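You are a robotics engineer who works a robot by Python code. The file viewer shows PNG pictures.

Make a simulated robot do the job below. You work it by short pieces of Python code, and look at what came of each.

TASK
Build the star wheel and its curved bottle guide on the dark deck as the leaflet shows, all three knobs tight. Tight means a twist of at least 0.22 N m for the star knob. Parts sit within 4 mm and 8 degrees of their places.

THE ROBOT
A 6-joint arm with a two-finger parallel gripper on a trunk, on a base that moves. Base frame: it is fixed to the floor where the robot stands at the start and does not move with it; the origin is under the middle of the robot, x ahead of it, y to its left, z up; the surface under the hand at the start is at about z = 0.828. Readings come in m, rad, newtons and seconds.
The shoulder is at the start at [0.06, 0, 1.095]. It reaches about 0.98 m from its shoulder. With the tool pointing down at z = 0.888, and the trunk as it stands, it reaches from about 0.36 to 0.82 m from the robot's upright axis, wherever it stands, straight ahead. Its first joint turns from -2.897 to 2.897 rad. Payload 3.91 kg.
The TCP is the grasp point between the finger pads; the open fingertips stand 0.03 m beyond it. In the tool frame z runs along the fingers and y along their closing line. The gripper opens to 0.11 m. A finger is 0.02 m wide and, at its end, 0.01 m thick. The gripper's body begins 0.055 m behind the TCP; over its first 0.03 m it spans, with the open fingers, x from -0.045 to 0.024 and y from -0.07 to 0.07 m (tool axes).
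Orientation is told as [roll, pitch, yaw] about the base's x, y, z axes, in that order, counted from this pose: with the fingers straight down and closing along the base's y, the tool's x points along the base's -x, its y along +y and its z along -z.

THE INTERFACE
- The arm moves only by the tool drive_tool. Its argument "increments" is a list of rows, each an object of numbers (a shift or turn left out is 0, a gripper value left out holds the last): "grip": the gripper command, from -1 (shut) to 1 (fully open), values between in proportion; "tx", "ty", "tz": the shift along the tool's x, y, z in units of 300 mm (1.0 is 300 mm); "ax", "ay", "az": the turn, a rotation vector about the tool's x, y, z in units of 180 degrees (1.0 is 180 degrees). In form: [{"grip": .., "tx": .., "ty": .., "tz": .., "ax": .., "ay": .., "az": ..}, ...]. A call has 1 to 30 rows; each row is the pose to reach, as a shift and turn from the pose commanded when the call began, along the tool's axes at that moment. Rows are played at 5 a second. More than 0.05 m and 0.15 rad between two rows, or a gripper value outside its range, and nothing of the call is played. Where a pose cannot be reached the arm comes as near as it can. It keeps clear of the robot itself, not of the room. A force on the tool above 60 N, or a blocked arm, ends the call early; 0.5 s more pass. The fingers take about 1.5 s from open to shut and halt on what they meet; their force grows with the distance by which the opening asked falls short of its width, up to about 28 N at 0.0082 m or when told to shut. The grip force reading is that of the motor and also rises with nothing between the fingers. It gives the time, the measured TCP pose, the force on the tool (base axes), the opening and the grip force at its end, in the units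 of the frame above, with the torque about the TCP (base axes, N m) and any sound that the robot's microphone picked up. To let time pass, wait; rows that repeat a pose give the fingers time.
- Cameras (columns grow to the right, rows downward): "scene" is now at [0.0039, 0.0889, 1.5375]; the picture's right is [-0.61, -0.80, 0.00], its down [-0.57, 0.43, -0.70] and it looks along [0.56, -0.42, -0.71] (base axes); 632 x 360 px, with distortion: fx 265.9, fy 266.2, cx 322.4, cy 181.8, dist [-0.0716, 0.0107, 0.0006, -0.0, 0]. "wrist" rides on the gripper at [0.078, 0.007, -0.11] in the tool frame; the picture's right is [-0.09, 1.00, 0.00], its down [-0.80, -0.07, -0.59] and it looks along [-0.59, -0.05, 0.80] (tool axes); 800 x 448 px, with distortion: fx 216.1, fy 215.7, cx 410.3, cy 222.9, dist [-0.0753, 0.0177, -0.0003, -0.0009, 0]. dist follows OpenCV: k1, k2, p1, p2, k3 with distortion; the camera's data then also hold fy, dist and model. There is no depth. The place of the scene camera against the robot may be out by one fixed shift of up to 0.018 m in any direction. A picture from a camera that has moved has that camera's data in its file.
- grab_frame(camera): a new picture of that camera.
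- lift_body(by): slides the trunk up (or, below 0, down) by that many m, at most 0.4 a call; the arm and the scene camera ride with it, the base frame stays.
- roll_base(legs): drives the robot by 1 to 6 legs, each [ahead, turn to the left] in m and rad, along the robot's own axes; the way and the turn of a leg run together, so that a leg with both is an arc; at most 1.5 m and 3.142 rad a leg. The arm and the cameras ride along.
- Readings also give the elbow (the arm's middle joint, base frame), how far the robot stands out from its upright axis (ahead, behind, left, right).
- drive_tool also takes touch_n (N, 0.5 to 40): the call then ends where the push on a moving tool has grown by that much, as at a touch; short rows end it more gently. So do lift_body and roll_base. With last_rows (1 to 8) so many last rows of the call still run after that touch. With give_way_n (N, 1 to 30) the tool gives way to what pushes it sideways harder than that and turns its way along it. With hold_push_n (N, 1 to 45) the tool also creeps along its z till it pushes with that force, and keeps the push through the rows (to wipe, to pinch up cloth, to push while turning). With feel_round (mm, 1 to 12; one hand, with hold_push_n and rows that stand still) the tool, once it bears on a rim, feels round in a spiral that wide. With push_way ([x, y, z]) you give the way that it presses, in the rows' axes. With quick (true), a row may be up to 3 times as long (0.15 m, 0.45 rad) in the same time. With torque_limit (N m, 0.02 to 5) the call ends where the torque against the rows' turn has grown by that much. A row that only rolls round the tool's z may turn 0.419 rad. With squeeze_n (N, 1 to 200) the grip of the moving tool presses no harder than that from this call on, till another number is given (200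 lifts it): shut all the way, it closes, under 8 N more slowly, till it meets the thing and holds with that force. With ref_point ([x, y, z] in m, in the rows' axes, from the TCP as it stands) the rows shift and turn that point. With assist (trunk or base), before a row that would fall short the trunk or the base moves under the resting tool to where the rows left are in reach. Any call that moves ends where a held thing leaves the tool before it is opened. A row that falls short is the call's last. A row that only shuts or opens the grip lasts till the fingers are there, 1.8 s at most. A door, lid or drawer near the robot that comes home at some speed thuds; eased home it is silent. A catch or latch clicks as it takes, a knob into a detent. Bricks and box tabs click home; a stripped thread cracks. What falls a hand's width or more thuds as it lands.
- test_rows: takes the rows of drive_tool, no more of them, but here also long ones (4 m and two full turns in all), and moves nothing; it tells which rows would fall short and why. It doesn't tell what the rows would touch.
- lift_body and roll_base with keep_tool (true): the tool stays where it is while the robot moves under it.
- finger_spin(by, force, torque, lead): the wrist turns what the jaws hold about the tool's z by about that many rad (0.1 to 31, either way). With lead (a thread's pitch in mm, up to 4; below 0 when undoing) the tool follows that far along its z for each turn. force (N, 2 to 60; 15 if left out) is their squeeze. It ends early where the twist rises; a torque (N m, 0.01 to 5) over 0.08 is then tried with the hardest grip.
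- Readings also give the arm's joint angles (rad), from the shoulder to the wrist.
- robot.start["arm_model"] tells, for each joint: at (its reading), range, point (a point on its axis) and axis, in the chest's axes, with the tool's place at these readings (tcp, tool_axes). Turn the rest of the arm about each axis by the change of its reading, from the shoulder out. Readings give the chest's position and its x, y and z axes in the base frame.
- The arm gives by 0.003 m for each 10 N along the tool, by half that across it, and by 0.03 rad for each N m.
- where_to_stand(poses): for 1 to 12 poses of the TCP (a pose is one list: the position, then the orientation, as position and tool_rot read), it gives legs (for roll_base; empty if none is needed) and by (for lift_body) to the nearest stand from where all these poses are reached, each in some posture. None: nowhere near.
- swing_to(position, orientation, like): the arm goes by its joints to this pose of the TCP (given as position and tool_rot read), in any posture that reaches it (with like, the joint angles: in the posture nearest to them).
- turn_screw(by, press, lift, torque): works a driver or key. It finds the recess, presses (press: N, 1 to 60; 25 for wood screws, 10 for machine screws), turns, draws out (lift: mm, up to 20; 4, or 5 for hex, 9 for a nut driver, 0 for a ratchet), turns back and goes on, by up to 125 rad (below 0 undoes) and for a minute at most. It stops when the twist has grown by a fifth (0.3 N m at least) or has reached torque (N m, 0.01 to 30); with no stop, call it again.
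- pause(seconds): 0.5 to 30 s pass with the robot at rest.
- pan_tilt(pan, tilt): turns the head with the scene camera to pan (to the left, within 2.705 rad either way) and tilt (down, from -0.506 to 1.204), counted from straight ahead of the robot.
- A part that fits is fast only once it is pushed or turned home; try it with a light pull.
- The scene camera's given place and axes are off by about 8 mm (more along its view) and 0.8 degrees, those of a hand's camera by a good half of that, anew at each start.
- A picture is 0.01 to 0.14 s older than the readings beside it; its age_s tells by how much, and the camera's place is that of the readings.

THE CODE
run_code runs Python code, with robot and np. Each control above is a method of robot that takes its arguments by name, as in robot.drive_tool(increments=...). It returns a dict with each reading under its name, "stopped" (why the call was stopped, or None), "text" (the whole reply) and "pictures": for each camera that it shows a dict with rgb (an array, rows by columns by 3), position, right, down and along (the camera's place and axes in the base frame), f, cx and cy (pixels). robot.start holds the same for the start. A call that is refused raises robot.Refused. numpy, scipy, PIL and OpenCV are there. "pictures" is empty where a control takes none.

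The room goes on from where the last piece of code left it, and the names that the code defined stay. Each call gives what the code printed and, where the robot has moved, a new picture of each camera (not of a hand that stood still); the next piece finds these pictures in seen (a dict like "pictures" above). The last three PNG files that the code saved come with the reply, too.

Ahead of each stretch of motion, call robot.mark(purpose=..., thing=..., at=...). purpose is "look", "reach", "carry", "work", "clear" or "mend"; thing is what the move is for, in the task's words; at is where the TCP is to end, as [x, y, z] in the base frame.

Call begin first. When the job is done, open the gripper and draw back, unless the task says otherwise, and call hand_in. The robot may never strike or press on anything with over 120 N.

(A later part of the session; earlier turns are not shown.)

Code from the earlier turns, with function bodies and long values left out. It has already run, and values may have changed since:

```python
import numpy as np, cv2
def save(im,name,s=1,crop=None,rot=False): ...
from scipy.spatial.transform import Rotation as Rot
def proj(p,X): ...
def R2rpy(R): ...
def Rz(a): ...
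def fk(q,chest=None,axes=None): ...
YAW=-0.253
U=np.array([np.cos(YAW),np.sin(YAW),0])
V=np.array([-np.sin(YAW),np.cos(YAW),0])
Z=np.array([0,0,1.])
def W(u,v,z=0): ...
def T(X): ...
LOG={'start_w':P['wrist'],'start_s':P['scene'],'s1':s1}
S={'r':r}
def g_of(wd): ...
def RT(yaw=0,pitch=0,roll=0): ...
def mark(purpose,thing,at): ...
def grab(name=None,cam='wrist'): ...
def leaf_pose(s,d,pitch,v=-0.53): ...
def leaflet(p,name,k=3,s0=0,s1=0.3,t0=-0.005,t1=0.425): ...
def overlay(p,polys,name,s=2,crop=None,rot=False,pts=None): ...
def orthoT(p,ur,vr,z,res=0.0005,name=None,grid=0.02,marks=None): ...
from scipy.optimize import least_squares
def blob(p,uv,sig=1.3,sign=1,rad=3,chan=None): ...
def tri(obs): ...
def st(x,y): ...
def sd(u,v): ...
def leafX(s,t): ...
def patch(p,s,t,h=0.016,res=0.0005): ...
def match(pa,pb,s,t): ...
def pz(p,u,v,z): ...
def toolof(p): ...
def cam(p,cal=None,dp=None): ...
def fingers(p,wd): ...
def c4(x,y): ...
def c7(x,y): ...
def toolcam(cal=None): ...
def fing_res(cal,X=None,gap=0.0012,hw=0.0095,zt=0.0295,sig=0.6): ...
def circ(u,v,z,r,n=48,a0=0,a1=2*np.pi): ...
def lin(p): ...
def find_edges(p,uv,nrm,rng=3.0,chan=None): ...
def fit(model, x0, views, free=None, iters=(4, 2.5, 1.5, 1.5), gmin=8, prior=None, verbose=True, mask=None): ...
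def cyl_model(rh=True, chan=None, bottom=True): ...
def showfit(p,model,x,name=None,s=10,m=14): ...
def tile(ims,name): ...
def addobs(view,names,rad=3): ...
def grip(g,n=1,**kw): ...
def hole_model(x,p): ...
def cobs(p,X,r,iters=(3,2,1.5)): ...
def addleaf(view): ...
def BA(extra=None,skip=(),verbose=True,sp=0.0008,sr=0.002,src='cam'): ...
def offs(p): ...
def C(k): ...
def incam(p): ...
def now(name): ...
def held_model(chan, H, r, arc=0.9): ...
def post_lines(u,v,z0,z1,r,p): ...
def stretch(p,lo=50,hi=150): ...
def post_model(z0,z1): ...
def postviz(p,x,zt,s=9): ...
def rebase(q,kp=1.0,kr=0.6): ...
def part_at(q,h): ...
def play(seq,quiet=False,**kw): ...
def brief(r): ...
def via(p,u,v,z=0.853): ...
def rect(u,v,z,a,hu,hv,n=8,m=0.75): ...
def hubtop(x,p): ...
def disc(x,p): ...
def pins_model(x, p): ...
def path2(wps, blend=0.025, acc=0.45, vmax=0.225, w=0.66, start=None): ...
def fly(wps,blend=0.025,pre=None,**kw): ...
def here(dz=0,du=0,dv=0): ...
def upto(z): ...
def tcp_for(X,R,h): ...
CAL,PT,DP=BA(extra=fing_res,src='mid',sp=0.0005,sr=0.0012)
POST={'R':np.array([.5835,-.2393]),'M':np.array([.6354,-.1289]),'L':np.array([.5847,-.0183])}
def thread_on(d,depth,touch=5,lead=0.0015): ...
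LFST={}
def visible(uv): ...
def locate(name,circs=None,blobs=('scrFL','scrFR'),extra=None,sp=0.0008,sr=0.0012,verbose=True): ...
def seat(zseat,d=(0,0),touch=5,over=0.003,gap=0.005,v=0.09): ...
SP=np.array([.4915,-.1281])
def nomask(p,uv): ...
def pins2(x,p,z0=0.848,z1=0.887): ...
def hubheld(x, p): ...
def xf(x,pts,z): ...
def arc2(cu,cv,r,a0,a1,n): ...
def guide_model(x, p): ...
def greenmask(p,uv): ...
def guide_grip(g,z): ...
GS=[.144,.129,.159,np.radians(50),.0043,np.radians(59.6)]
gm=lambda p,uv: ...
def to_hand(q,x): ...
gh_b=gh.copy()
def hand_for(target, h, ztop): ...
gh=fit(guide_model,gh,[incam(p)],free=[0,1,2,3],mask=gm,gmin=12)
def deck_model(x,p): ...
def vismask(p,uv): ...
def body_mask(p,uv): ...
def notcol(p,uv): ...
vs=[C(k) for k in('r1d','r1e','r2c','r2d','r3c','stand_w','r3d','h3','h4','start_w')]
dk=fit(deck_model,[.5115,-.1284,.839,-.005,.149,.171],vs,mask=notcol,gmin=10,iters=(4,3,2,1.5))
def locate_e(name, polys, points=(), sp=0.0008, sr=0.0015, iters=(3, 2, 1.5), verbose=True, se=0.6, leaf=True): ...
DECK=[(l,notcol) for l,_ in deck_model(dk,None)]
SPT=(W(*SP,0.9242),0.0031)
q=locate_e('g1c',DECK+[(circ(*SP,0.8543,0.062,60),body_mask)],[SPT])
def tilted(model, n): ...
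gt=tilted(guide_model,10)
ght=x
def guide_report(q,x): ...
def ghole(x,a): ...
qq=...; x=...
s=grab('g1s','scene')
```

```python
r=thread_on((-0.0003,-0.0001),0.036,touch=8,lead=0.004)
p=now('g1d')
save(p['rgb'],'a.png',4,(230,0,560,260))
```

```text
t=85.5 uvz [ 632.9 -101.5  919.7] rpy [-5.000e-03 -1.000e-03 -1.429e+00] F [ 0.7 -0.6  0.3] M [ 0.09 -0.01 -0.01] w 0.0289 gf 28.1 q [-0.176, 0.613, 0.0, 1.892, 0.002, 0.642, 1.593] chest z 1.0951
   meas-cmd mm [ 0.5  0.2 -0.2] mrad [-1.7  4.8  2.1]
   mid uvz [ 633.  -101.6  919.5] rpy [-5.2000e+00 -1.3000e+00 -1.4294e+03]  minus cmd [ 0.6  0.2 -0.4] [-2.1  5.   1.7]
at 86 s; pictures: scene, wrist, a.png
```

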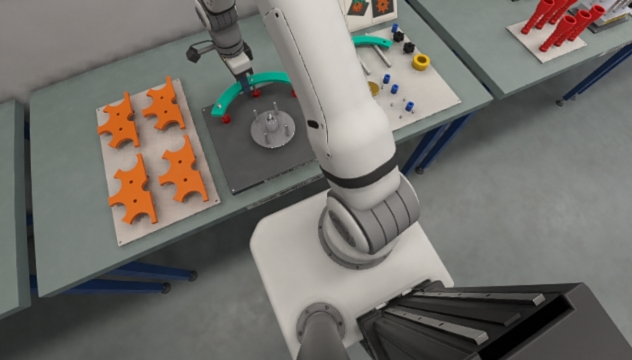

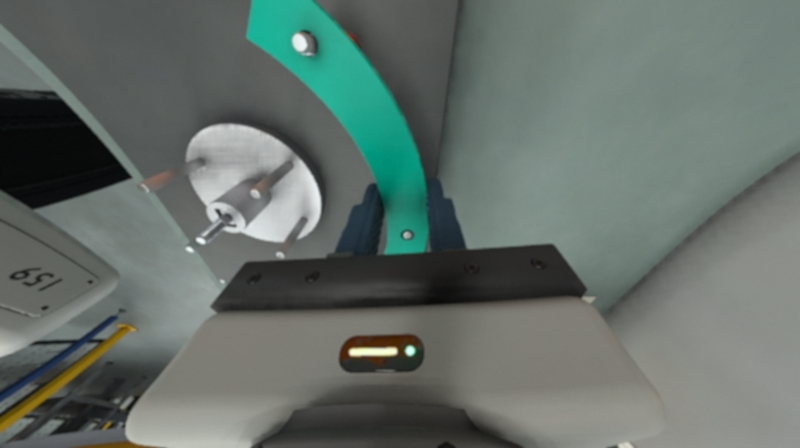

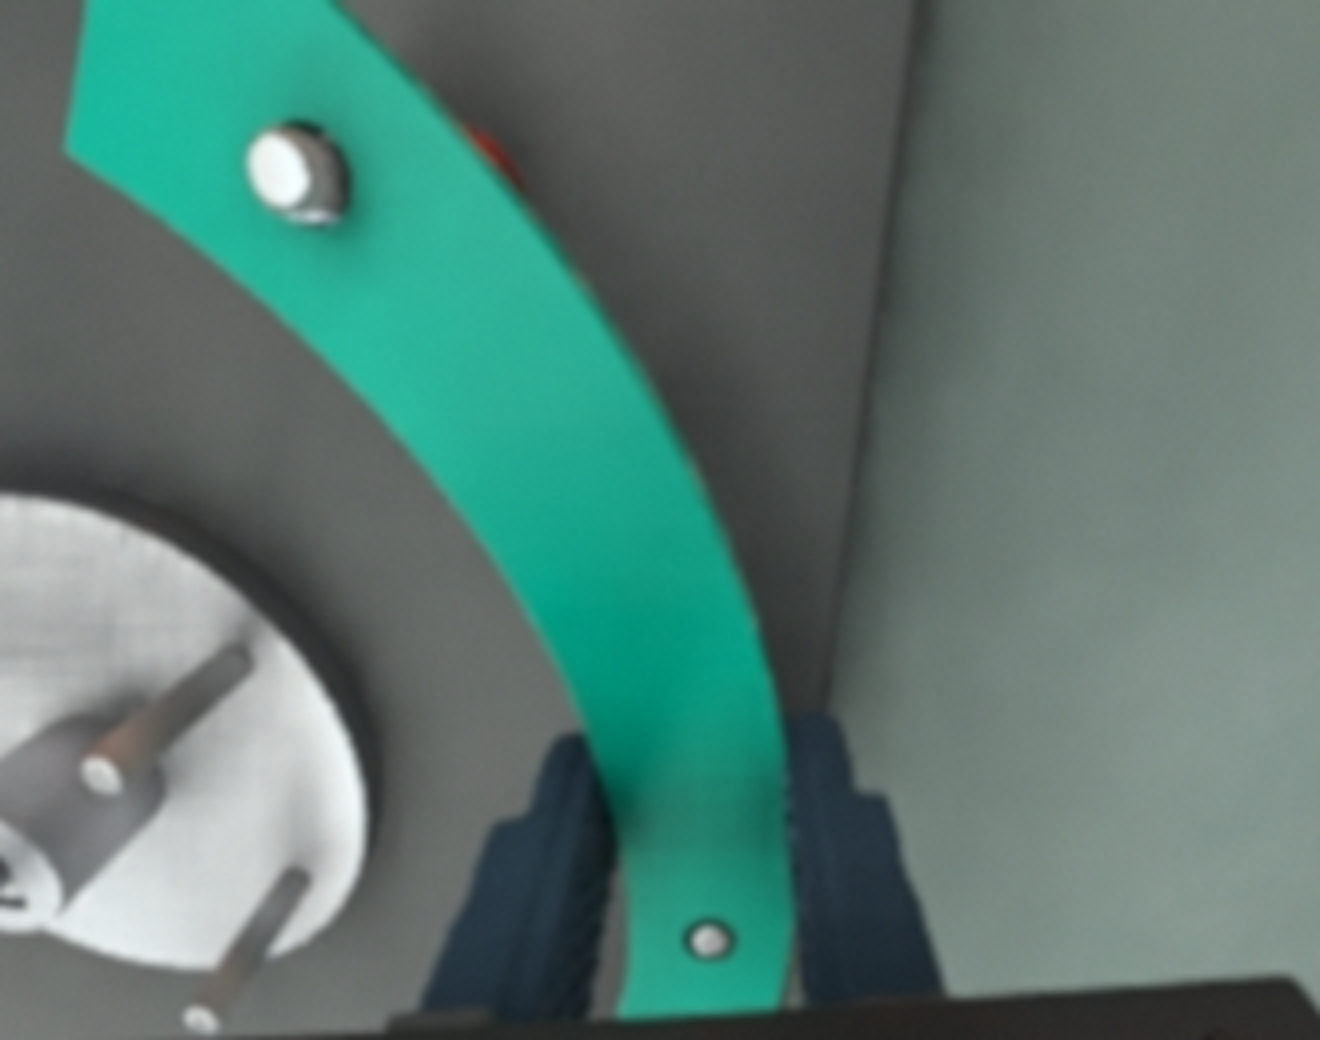

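```python
r=seat(0.879,(0,0),touch=5,over=0.003,v=0.07)
p=now('g1e')
orthoT(C('start_w'),(0.35,0.88),(0.05,0.37),0.852,0.0005,'a.png')
ims=[orthoT(C(k),(0.36,0.64),(0.06,0.37),0.852,0.0005) for k in('h3','r2c')]
tile(ims,'b.png')
```

```text
rows 3
t=87.8 uvz [ 632.7 -101.4  879.5] rpy [-0.003 -0.009 -1.43 ] F [ 0.2 -0.5 -0.7] M [ 0.01 -0.05  0.  ] w 0.0289 gf 28.2 q [-0.182, 0.691, 0.0, 1.894, -0.017, 0.56, 1.614] chest z 1.0951
   >> stopped in row 3: the force on the tool changed by as much as was asked; the commanded pose now lies on the row's line, as far along as the tool got
   meas-cmd mm [0.4 0.3 0. ] mrad [-9.3  1.7  1.1]
   mid uvz [ 632.7 -101.5  879.4] rpy [   -4.6    -9.3 -1430.1]  minus cmd [ 0.3  0.2 -0.1] [-9.8  3.3  1. ]
at 88 s; pictures: scene, wrist, a.png, b.png
```

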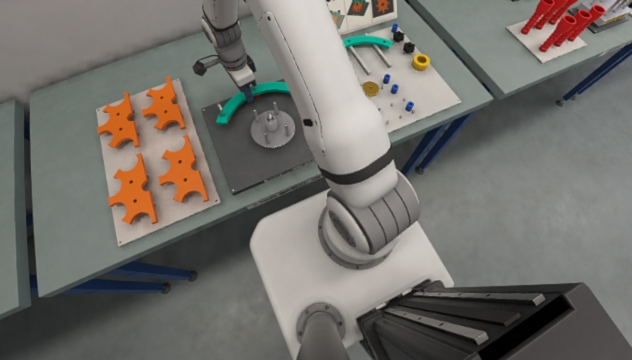

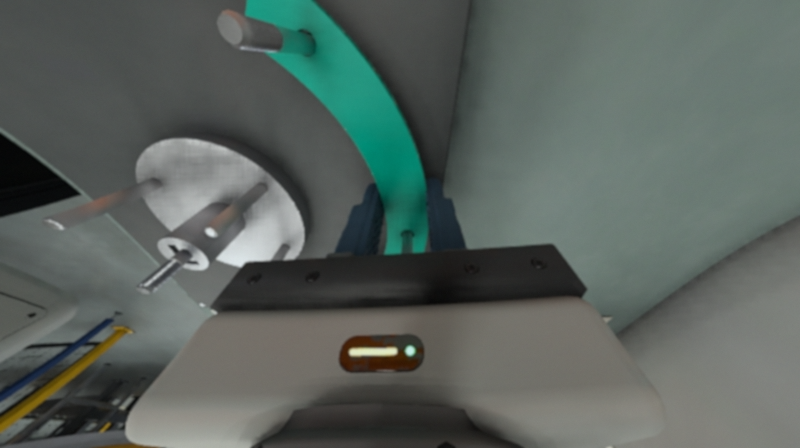

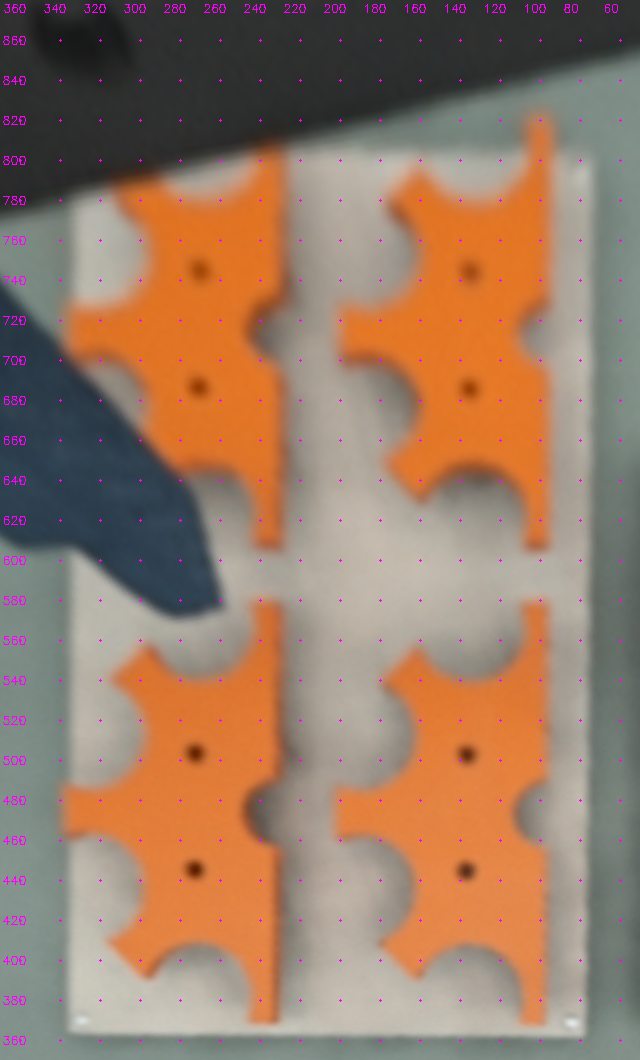

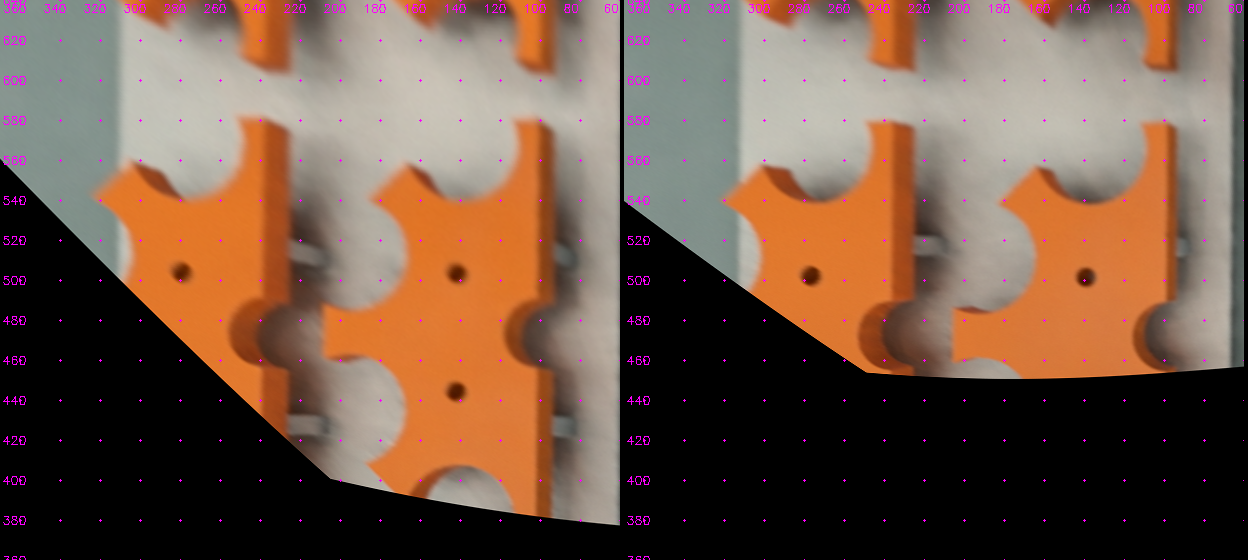

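```python
def star_model(x,p):
    # u,v,yaw,ztop,Rtip,Rp,rp,rnotch,hx,hy,rh,edge
    Rt,Rp,rp,rn,hx,hy,rh,e=x[4:12]; z=x[3]; out=[]
    ca=(Rp**2+rp**2-Rt**2)/(2*Rp*rp); am=np.arccos(np.clip(ca,-1,1))
    for a in np.radians([-67.5,-22.5,22.5,67.5]):
        out.append((xf(x,arc2(Rp*np.cos(a),Rp*np.sin(a),rp,a+np.pi+am-0.08,a+np.pi-am+0.08,30),z),None))
    for a in np.radians([-45,0,45]): out.append((xf(x,arc2(0,0,Rt,a-0.09,a+0.09,8),z),None))
    for s in(1,-1):
        out.append((xf(x,np.linspace([e,s*0.02],[e,s*0.103],18)[::-s],z),None))
        out.append((xf(x,arc2(hx,s*hy,rh,2*np.pi,0,20),z),None))
        out.append((xf(x,arc2(0,0,Rt,s*1.47,s*1.55,4)[::s],z),None))
    out.append((xf(x,arc2(0,0,rn,1.4,-1.4,16),z),None))
    return out
def star_top(x,p): return [(l,(1,0.3,-0.6)) for l,_ in star_model(x,p)]
def omask(p,uv):
    if '_o' not in p:
        im=p['rgb'].astype(np.float32); g=((im[...,0]-im[...,2])>70).astype(np.uint8); p['_o']=cv2.dilate(g,np.ones((5,5),np.uint8))
    uu=np.nan_to_num(np.clip(uv,-1e4,1e4)); u=np.clip(np.round(uu).astype(int),0,[799,447]); return (p['_o'][u[:,1],u[:,0]]>0)&body_mask(p,uv)
vs=[C(k) for k in('start_w','h3','h4','r2c','r2e','r2f','h5','stand_w')]
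def via(p,u,v,z=0.852): return proj(p,W(u/1000,v/1000,z)[None])[0]
X,e=tri([(vs[0],via(vs[0],503,136.5)),(vs[1],via(vs[1],503.5,141.5)),(vs[3],via(vs[3],501.5,139))]); print(T(X),e)
zt=X[2]
sa=fit(star_top,[.4735,T(X)[1]-.040,np.pi/2-.005,zt,.107,.097,.026,.016,.040,.029,.0045,0],vs,mask=omask,gmin=12,iters=(4,3,2,1.5))
STAR={'a':sa}
for k,(du,dv) in dict(b=(0.0006,.134),c=(.24,-.001),d=(.2406,.133)).items():
    x=sa.copy(); x[0]+=du; x[1]+=dv
    STAR[k]=fit(star_top,x,vs+[C('r3c'),C('r3d'),C('r1d')],free=[0,1,2,3],mask=omask,gmin=12,iters=(4,3,2,1.5))
q=vs[1]; tile([overlay(q,[l for s_ in STAR.values() for l,_ in star_model(s_,q)],None,4,(540,0,800,310))],'a.png')
```

```text
[0.5017181  0.13559418 0.85732843] [array([-0.04, -0.13]), array([-0.37,  0.06]), array([0.52, 0.19])]
   fit [4.72350e+02 9.64400e+01 1.56124e+03 8.56780e+02 1.04820e+02 9.98400e+01
 2.73900e+01 1.65400e+01 4.01800e+01 2.89500e+01 4.26000e+00 6.60000e-01] n 1177 med|e| 0.25
   fit [4.73080e+02 2.29910e+02 1.56236e+03 8.57450e+02 1.04820e+02 9.98400e+01
 2.73900e+01 1.65400e+01 4.01800e+01 2.89500e+01 4.26000e+00 6.60000e-01] n 660 med|e| 0.23
   fit [7.11550e+02 9.50700e+01 1.56292e+03 8.55910e+02 1.04820e+02 9.98400e+01
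 2.73900e+01 1.65400e+01 4.01800e+01 2.89500e+01 4.26000e+00 6.60000e-01] n 1576 med|e| 0.29
   fit [7.11920e+02 2.29550e+02 1.56393e+03 8.56190e+02 1.04820e+02 9.98400e+01
 2.73900e+01 1.65400e+01 4.01800e+01 2.89500e+01 4.26000e+00 6.60000e-01] n 1666 med|e| 0.33
at 88 s; pictures: a.png
```

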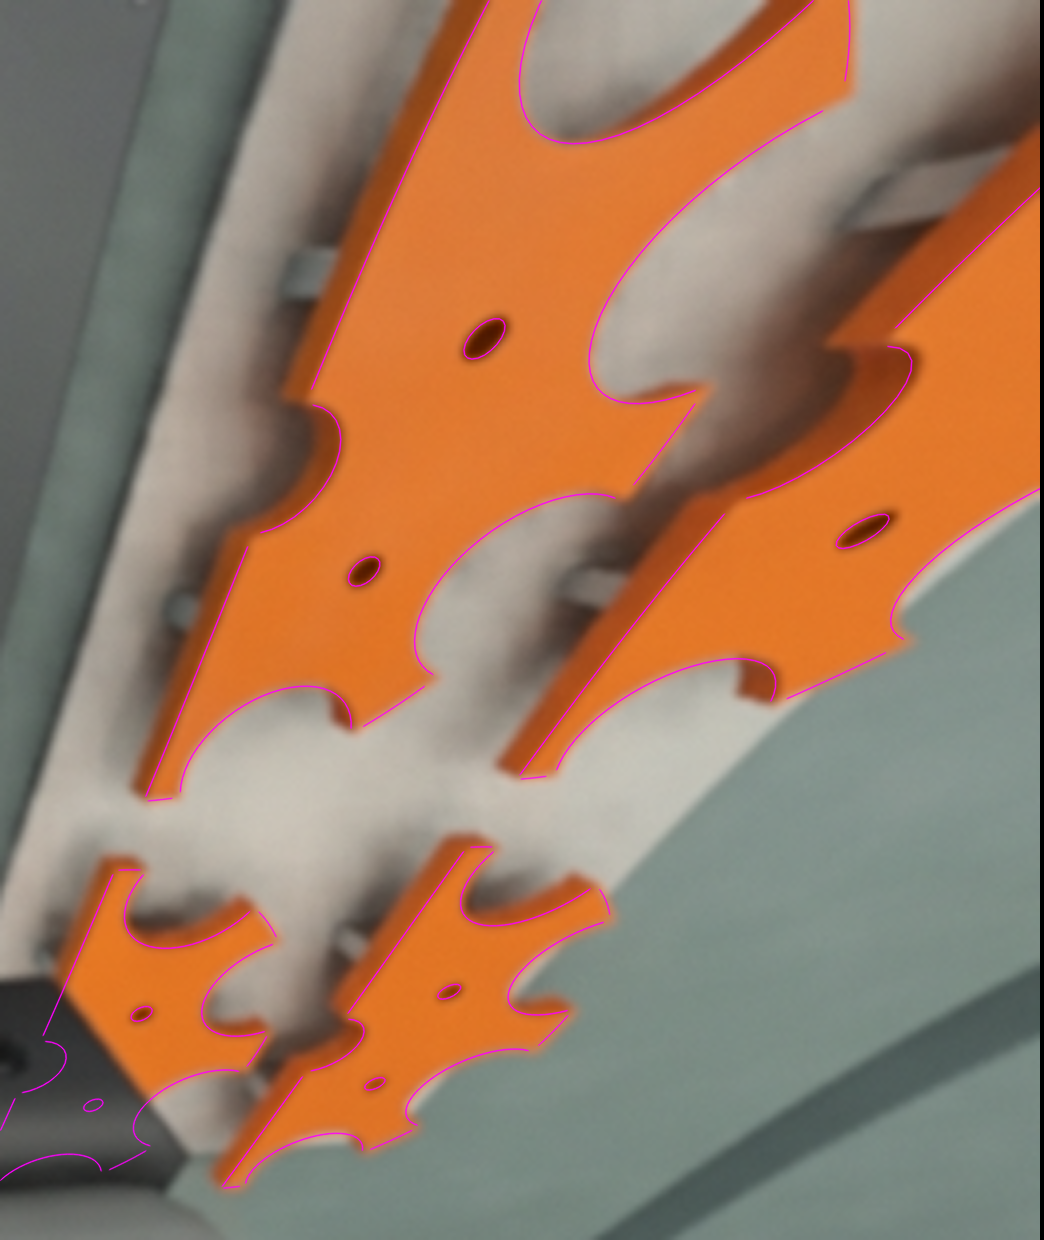

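```python
for k in('g1d','g1e'): locate_e(k,DECK+[(circ(*SP,0.8543,0.062,60),body_mask)],[SPT])
def hub_model(x,p):
    # u,v,yaw,zdisc
    out=[(circ(x[0],x[1],x[3],0.062,60),None)]; c,s=np.cos(x[2]),np.sin(x[2])
    for su in(1,-1):
        for sv in(1,-1):
            out+=[(l,None) for l in post_lines(x[0]+c*su*.040-s*sv*.029,x[1]+s*su*.040+c*sv*.029,x[3]+0.005,x[3]+0.045,.0039,p)]
    return out
hd=fit(hub_model,[*SP,-.005,.8543],[C(k) for k in('g1c','g1d','g1e')],mask=body_mask,gmin=10)
hd2=fit(hub_model,[*SP,-.005,.8543],[C('h5')],free=[0,1,2],mask=body_mask,gmin=10)
q=C('g1d'); tile([showfit(q,hub_model,hd,s=6)],'a.png')
TG=0.0924
def star_grip(s,ang,z): return xf(s,[[TG*np.cos(ang),TG*np.sin(ang)]],z)[0],RT(s[2]+ang)
def reach(X,R):
    q0=np.array(S['r']['joint angles']); rd=S['r']
    def res(q):
        qq=np.r_[q[:2],0,q[2:]]; p_,R_=fk(qq,rd['chest position'],rd['chest axes']); return np.r_[p_-X,0.2*Rot.from_matrix(R_@R.T).as_rotvec()]
    yaw=R2rpy(Rz(-YAW)@R)[2]; a=np.arctan2(T(X)[1]+0.185,T(X)[0]-0.128)
    so=least_squares(res,[-a,0.7,1.7,0,0.7,a-yaw]); return np.round(so.x,2),round(float(np.abs(so.fun).max()),4)
for k,ang in(('a',-np.pi/4),('b',-np.pi/4),('c',0),('d',np.pi/4),('d',0)):
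    print(k,ang,[reach(*star_grip(STAR[k],ang,z)) for z in(0.8715,0.98)])
for yaw,ang in((0,0),(0,np.pi/4),(np.pi,-np.pi/4),(np.pi-.01,0)):
    print(yaw,ang,[reach(*star_grip([*SP,yaw],ang,z)) for z in(0.879,0.98)])
```

```text
located [ 632.9 -101.3  922. ] rpy [ 2.4000e+00 -2.0000e-01 -1.4317e+03] edges [(7, -0.32), (28, 0.0), (52, 0.13)] leaf 0 pts [0.4]
   located [ 632.6 -100.8  880.2] rpy [    1.6    -9.3 -1429.6] edges [(3, 0.94), (22, 0.04), (40, -0.08)] leaf 0 pts [1.4]
   fit [ 491.66 -127.93   -4.8   854.53] n 344 med|e| 0.19
   fit [ 491.41 -128.12  -10.37  854.3 ] n 90 med|e| 0.13
a -0.7853981633974483 [(array([-0.71,  0.75,  1.81, -0.  ,  0.59, -0.07]), 0.0), (array([-0.71,  0.56,  1.78, -0.  ,  0.8 , -0.07]), 0.0)]
b -0.7853981633974483 [(array([-0.88,  0.92,  1.43, -0.  ,  0.79,  0.09]), 0.0), (array([-0.88,  0.76,  1.4 , -0.  ,  0.98,  0.09]), 0.0)]
c 0 [(array([-0.58,  1.06,  1.12, -0.  ,  0.96, -1.  ]), 0.0), (array([-0.58,  0.92,  1.09, -0.  ,  1.13, -1.  ]), 0.0)]
d 0.7853981633974483 [(array([-0.76,  1.1 ,  1.04, -0.  ,  1.01, -1.6 ]), 0.0), (array([-0.76,  0.96,  1.  , -0.  ,  1.18, -1.6 ]), 0.0)]
d 0 [(array([-0.73,  1.46,  0.27, -0.  ,  1.4 , -0.85]), 0.0), (array([-0.73,  1.36,  0.2 , -0.  ,  1.57, -0.85]), 0.002)]
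0 0 [(array([-0.14,  0.62,  2.07,  0.  ,  0.45,  0.12]), 0.0), (array([-0.14,  0.41,  2.04,  0.  ,  0.69,  0.12]), 0.0)]
0 0.7853981633974483 [(array([-0.29,  0.6 ,  2.11,  0.  ,  0.43, -0.51]), 0.0), (array([-0.29,  0.39,  2.09,  0.  ,  0.67, -0.51]), 0.0)]
3.141592653589793 -0.7853981633974483 [(array([-0.4 ,  0.45,  2.48,  0.  ,  0.21, -1.97]), 0.0), (array([-0.4 ,  0.16,  2.45,  0.  ,  0.53, -1.97]), 0.0)]
3.1315926535897933 0 [(array([-0.22,  0.41,  2.61,  0.  ,  0.12, -2.92]), 0.0), (array([-0.22,  0.07,  2.57,  0.  ,  0.5 , -2.92]), 0.0)]
at 88 s; pictures: a.png
```

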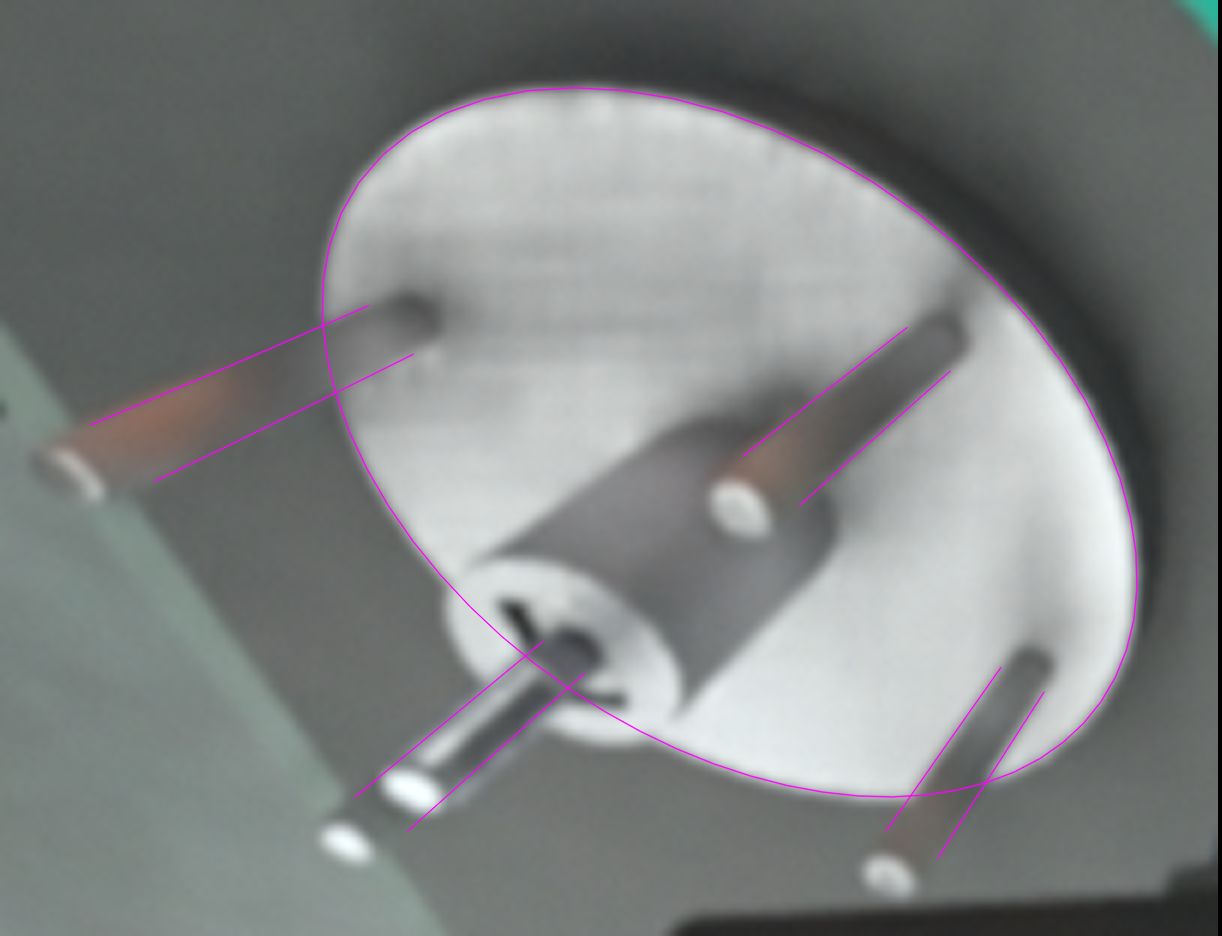

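```python
HD=np.array([.49155,-.1280,-.006])
mark('clear','curved bottle guide',upto(0.97))
grip(g_of(0.042),quiet=True)
G,RG=star_grip(STAR['a'],-np.pi/4,0.8715)
mark('reach','star wheel half',G)
Rc=S['cmd'][1]
r=fly([(upto(0.985),Rc),(W(0.55,0.12,0.975),RT(0.5)),(G+0.06*Z,RG),(G,RG,0.10)])
p=now('sa1')
SS_=np.array([.105,.100,.0275,.0165,.040,.029,.0046,.0006])
sh=fit(star_top,[*to_hand(p,STAR['a']),*SS_],[incam(p)],free=[0,1,2,3],mask=omask,gmin=12); print(np.round(to_hand(p,STAR['a'])*1000,1))
q=incam(p); tile([overlay(q,[l for l,_ in star_model(sh,q)],None,3,(180,0,660,270))],'a.png')
```

```text
rows 24
t=93.9 uvz [537.9 161.7 869.8] rpy [-0.002  0.     0.78 ] F [ 0.   0.2 -0.5] M [-0.01 -0.02  0.02] w 0.0421 gf 0.1 q [-0.716, 0.747, 0.0, 1.808, -0.005, 0.586, -0.072] chest z 1.0951
   meas-cmd mm [-0.5  0.5 -1.7] mrad [-1.4 -1.4  4.2]
   mid uvz [537.3 161.8 869.7] rpy [ -3.3  -0.8 779.6]  minus cmd [-1.   0.7 -1.8] [-1.8 -2.9  3.8]
   fit [-9.0650e+01 -6.6000e-01  7.8491e+02 -1.4270e+01  1.0500e+02  1.0000e+02
  2.7500e+01  1.6500e+01  4.0000e+01  2.9000e+01  4.6000e+00  6.0000e-01] n 175 med|e| 0.16
[-92.2  -0.8 781.6 -12.8]
at 94 s; pictures: scene, wrist, a.png
```

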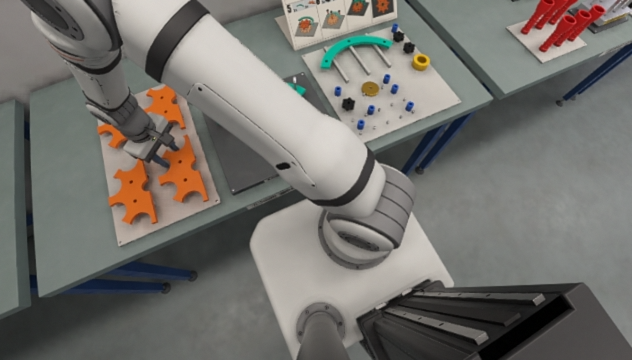

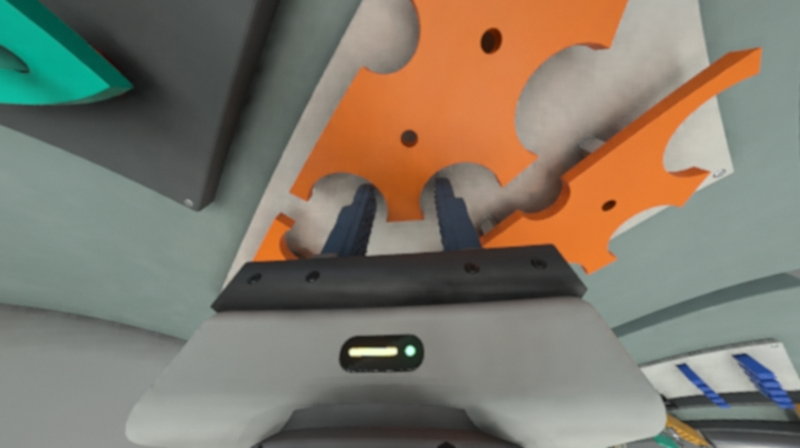

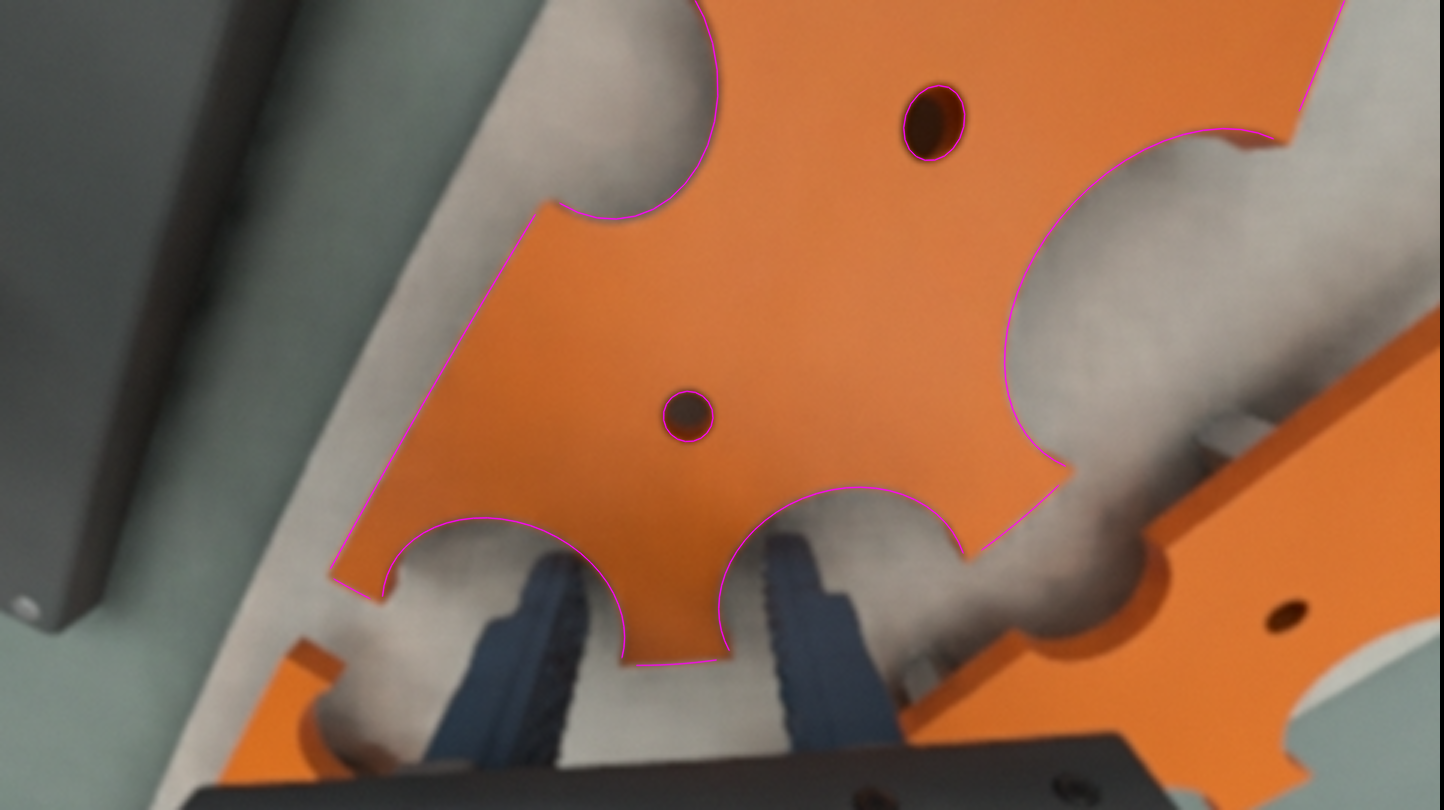

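```python
def hand_shift(du,dv,dz=0): return S['cmd'][0]+S['cmd'][1]@RT(0).T@W(du,dv,dz)
def shift_grip(du,dv,dz=0,g=-1):
    c=hand_shift(du,dv,dz); R=S['cmd'][1]; return play([(c,R,None),(c,R,g)])
r=shift_grip(0.0015,-0.0005)
p=now('sa2')
def star_holes(k,x,z=None):
    qq=incam(LOG[k]); out=[]
    for s in(1,-1):
        t=T(xf(x,[[.040,s*.029]],x[3])[0])
        xx=fit(lambda x,p:[(circ(x[0],x[1],x[2],x[3],40)[::-1],(1,0.3,-0.6))],[t[0],t[1],x[3] if z is None else z,0.0047],[qq],free=[0,1,3],iters=(3,2,1.5),verbose=False); out.append(xx)
    d=out[0][:2]-out[1][:2]; print('   holes',np.round(out[0]*1000,2),np.round(out[1]*1000,2),'dist %.2f'%(np.linalg.norm(d)*1000),'yaw %.4f'%(np.arctan2(d[1],d[0])-np.pi/2))
    return out
sh=fit(star_top,sh,[incam(p)],free=[0,1,2,3],mask=omask,gmin=12,iters=(6,4,2.5,1.5)); star_holes('sa2',sh)
q=incam(p); tile([overlay(q,[l for l,_ in star_model(sh,q)],None,3,(180,0,660,270))],'a.png')
```

```text
t=94.7 uvz [539.3 162.5 869.9] rpy [-0.002  0.     0.779] F [-1.1 -1.1  0.5] M [-0.01 -0.02 -0.02] w 0.0266 gf 28.5 q [-0.716, 0.749, 0.0, 1.801, -0.005, 0.592, -0.073] chest z 1.0951
   meas-cmd mm [-0.4  0.6 -1.6] mrad [-1.4 -1.4  3.2]
   mid uvz [539.3 162.4 869.2] rpy [-2.600e+00  3.000e-01  7.784e+02]  minus cmd [-0.4  0.5 -2.3] [-2.1 -1.6  2.6]
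   fit [-9.3100e+01  1.6000e-01  7.8343e+02 -1.4620e+01  1.0500e+02  1.0000e+02
  2.7500e+01  1.6500e+01  4.0000e+01  2.9000e+01  4.6000e+00  6.0000e-01] n 167 med|e| 0.15
   holes [-85.27  48.96 -14.62   4.69] [-44.33   7.73 -14.62   4.59] dist 58.10 yaw 0.7818
at 95 s; pictures: scene, wrist, a.png
```

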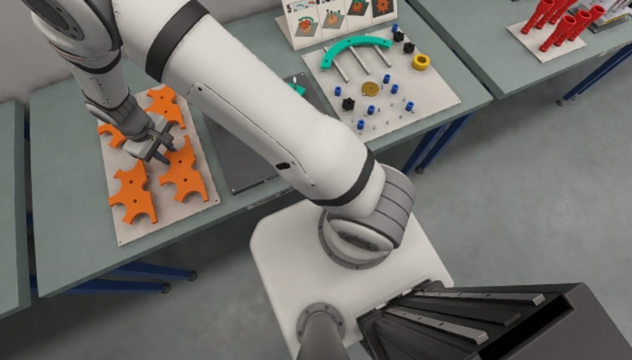

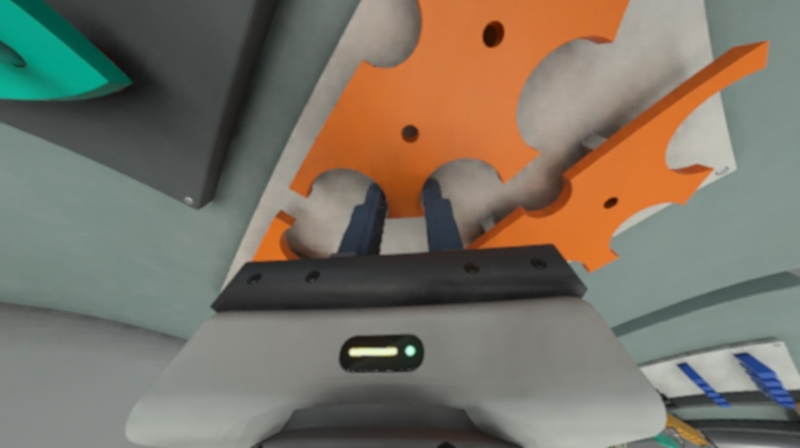

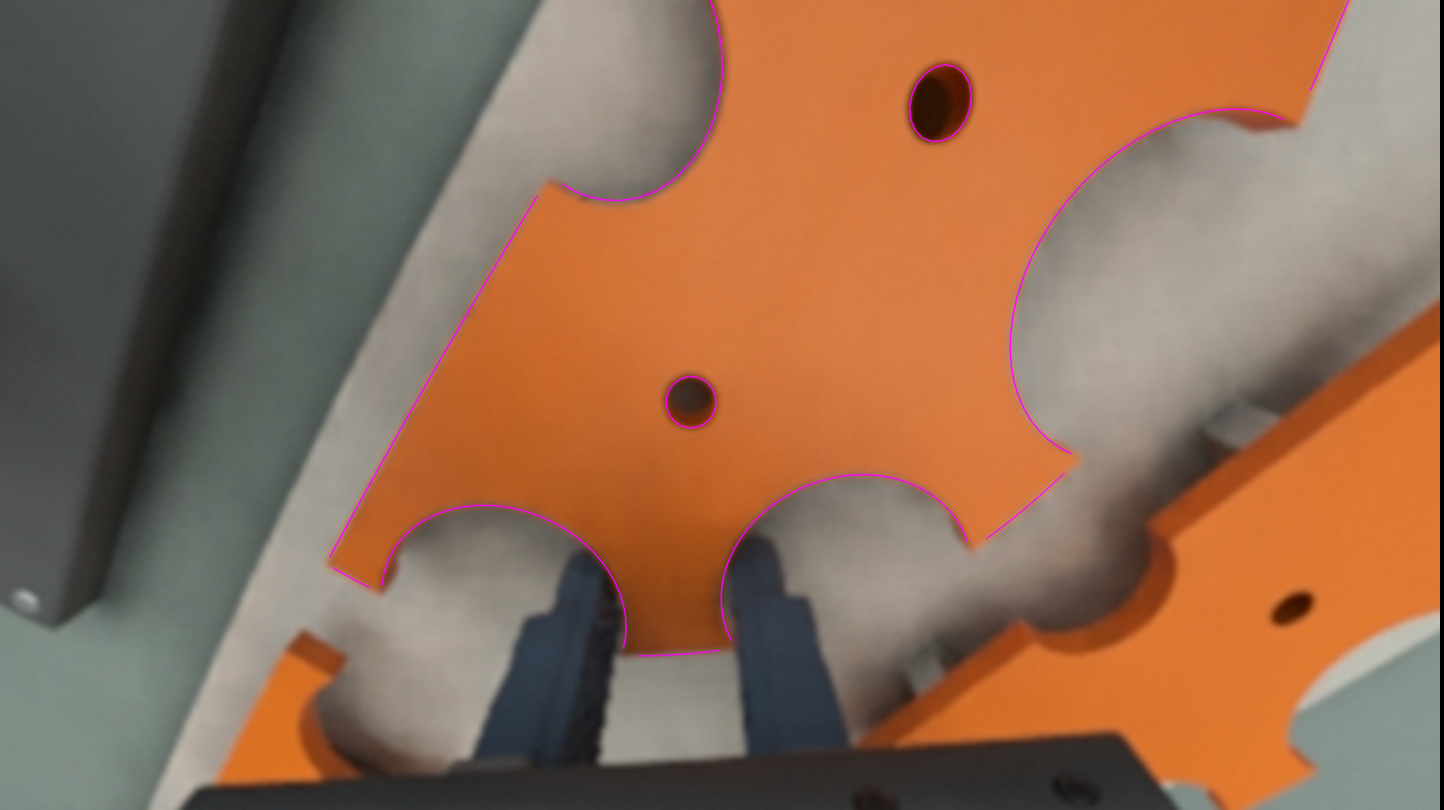

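```python
sh_b=sh.copy()
NEAR=np.array([HD[0],HD[1],HD[2]+np.pi]); FAR=HD.copy()
goal,R1=hand_for(NEAR,sh,0.927); print(T(goal))
Rc=S['cmd'][1]
mark('carry','star wheel half',hand_for(NEAR,sh,0.8645)[0])
r=fly([(upto(0.895),Rc,0.08),(upto(0.985),Rc),(goal+0.045*Z,R1,0.2),(goal,R1,0.06)])
p=now('sa3')
sh=fit(star_top,sh,[incam(p)],free=[0,1,2,3],mask=omask,gmin=12,iters=(6,4,2.5,1.5)); star_holes('sa3',sh,sh_b[3])
q=incam(p); tile([overlay(q,[l for l,_ in star_model(sh_b,q)],None,2,(0,0,800,300))],'a.png')
```

```text
[ 0.42609622 -0.06178997  0.94162397]
   rows 23
t=99.7 uvz [425.6 -61.5 940.8] rpy [ 5.000e-03 -2.000e-03  2.353e+00] F [ 0.1 -0.4 -0.7] M [0.1  0.03 0.01] w 0.0263 gf 27.8 q [-0.405, 0.264, 0.0, 2.471, 0.0, 0.412, -1.96] chest z 1.0951
   meas-cmd mm [-0.5  0.3 -0.8] mrad [-2.1  5.   0.8]
   mid uvz [424.7 -62.  941. ] rpy [   4.5   -2.5 2353.1]  minus cmd [-1.4 -0.2 -0.6] [-1.4  4.9  0.9]
   fit [-9.304e+01  1.200e-01  7.839e+02 -1.455e+01  1.050e+02  1.000e+02
  2.750e+01  1.650e+01  4.000e+01  2.900e+01  4.600e+00  6.000e-01] n 165 med|e| 0.21
   holes [-85.2   48.81 -14.62   4.69] [-44.38   7.79 -14.62   4.6 ] dist 57.87 yaw 0.7829
at 100 s; pictures: scene, wrist, a.png
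```

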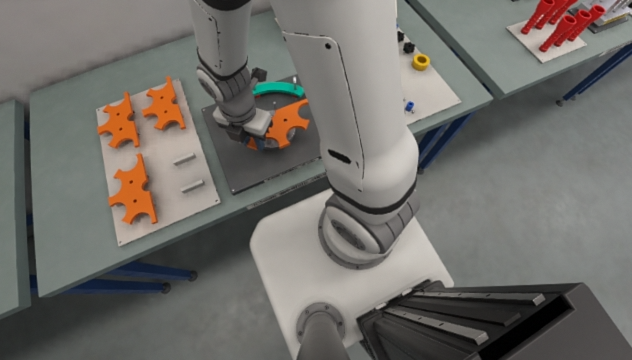

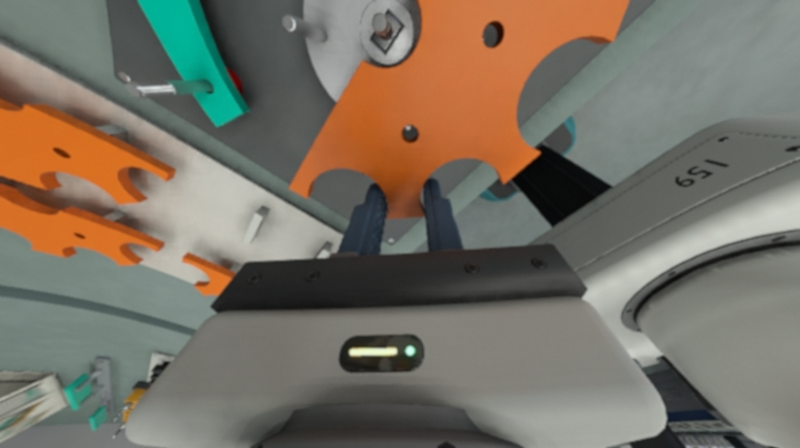

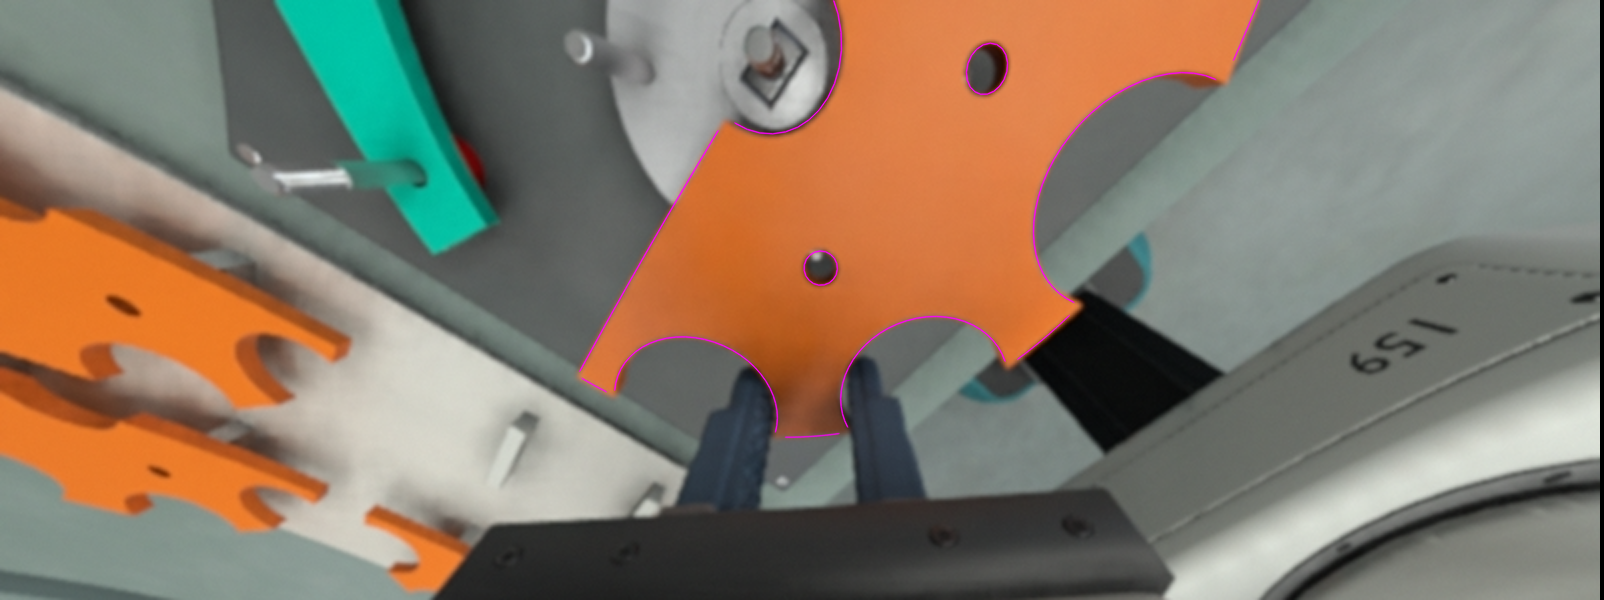

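```python
def hub_vis(x,p):
    out=hub_model(x,p)+[(circ(x[0],x[1],x[3]+0.0428,0.015,40),None)]
    c,s=np.cos(x[2]),np.sin(x[2])
    for su in(1,-1):
        for sv in(1,-1): out.append((circ(x[0]+c*su*.040-s*sv*.029,x[1]+s*su*.040+c*sv*.029,x[3]+0.0503,.0032,14),None))
    return out
def notcol2(p,uv):
    if '_c2' not in p:
        im=p['rgb'].astype(np.float32); sat=(im.max(2)-im.min(2))>70
        p['_c2']=cv2.dilate(sat.astype(np.uint8),np.ones((5,5),np.uint8))
    uv=np.nan_to_num(np.clip(uv,-1e4,1e4)); u=np.clip(np.round(uv).astype(int),0,[799,447])
    return (p['_c2'][u[:,1],u[:,0]]==0)&body_mask(p,uv)
def pin(su,sv,h=None):
    h=HD if h is None else h; c,s=np.cos(h[2]),np.sin(h[2]); return np.array([h[0]+c*su*.040-s*sv*.029,h[1]+s*su*.040+c*sv*.029])
def star_report(q,x,side,h=None):
    out=[]
    for s in(1,-1):
        hh=T(xf(x,[[.040,s*.029]],x[3]-0.010)[0]); X=part_at(q,hh); out.append(pin(side,side*s,h)-X[:2]); print('   hole',s,np.round(X*1000,1),'to go',np.round(out[-1]*1000,1))
    yaw=R2rpy(Rz(-YAW)@q['tcp'][1])[2]+x[2]; dy=((HD if h is None else h)[2]+(0 if side>0 else np.pi)-yaw+np.pi)%(2*np.pi)-np.pi; print('   yaw to go %.4f'%dy)
    return np.mean(out,0),dy
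def postpolys(keys='LMR',z0=0.868,z1=0.9):
    return lambda q:[(l,notcol2) for k in keys for l in post_lines(*POST[k],z0,z1,0.0039,q)]
q=C('sa3'); star_report(q,sh,-1)
q=locate_e('sa3',DECK+postpolys('L',0.88,0.912)(q)+[(l,notcol2) for l,_ in hub_vis([*HD,.8543],q)],[SPT],leaf=False); star_report(q,sh,-1)
hv=fit(hub_vis,[*HD,.8543],[q],free=[0,1,2],mask=notcol2,gmin=8); star_report(q,sh,-1,hv)
tile([overlay(q,[l for l,_ in hub_vis([*HD,.8543],q)]+[circ(*SP,.9242,.0031)],None,7,(270,0,450,150))],'a.png')
```

```text
hole 1 [ 450.  -156.9  916.4] to go [1.4 0.2]
   hole -1 [450.3 -98.9 916.4] to go [1.5 0.2]
   yaw to go -0.0014
   located [424.9 -62.8 941.4] rpy [   4.7   -4.7 2354.7] edges [(5, 0.37), (23, -0.24), (24, 0.01), (3, -0.12), (4, 0.13), (7, -0.16), (2, -0.33), (5, -0.69), (21, 0.12), (14, 0.43), (3, -0.59)] leaf 0 pts [1.7]
   hole 1 [ 450.2 -157.6  916.7] to go [1.1 0.9]
   hole -1 [450.4 -99.6 916.7] to go [1.3 0.9]
   yaw to go -0.0030
   fit [ 491.48 -128.     -1.74  854.3 ] n 56 med|e| 0.24
   hole 1 [ 450.2 -157.6  916.7] to go [1.2 0.7]
   hole -1 [450.4 -99.6 916.7] to go [1.1 0.7]
   yaw to go 0.0012
at 100 s; pictures: a.png
```

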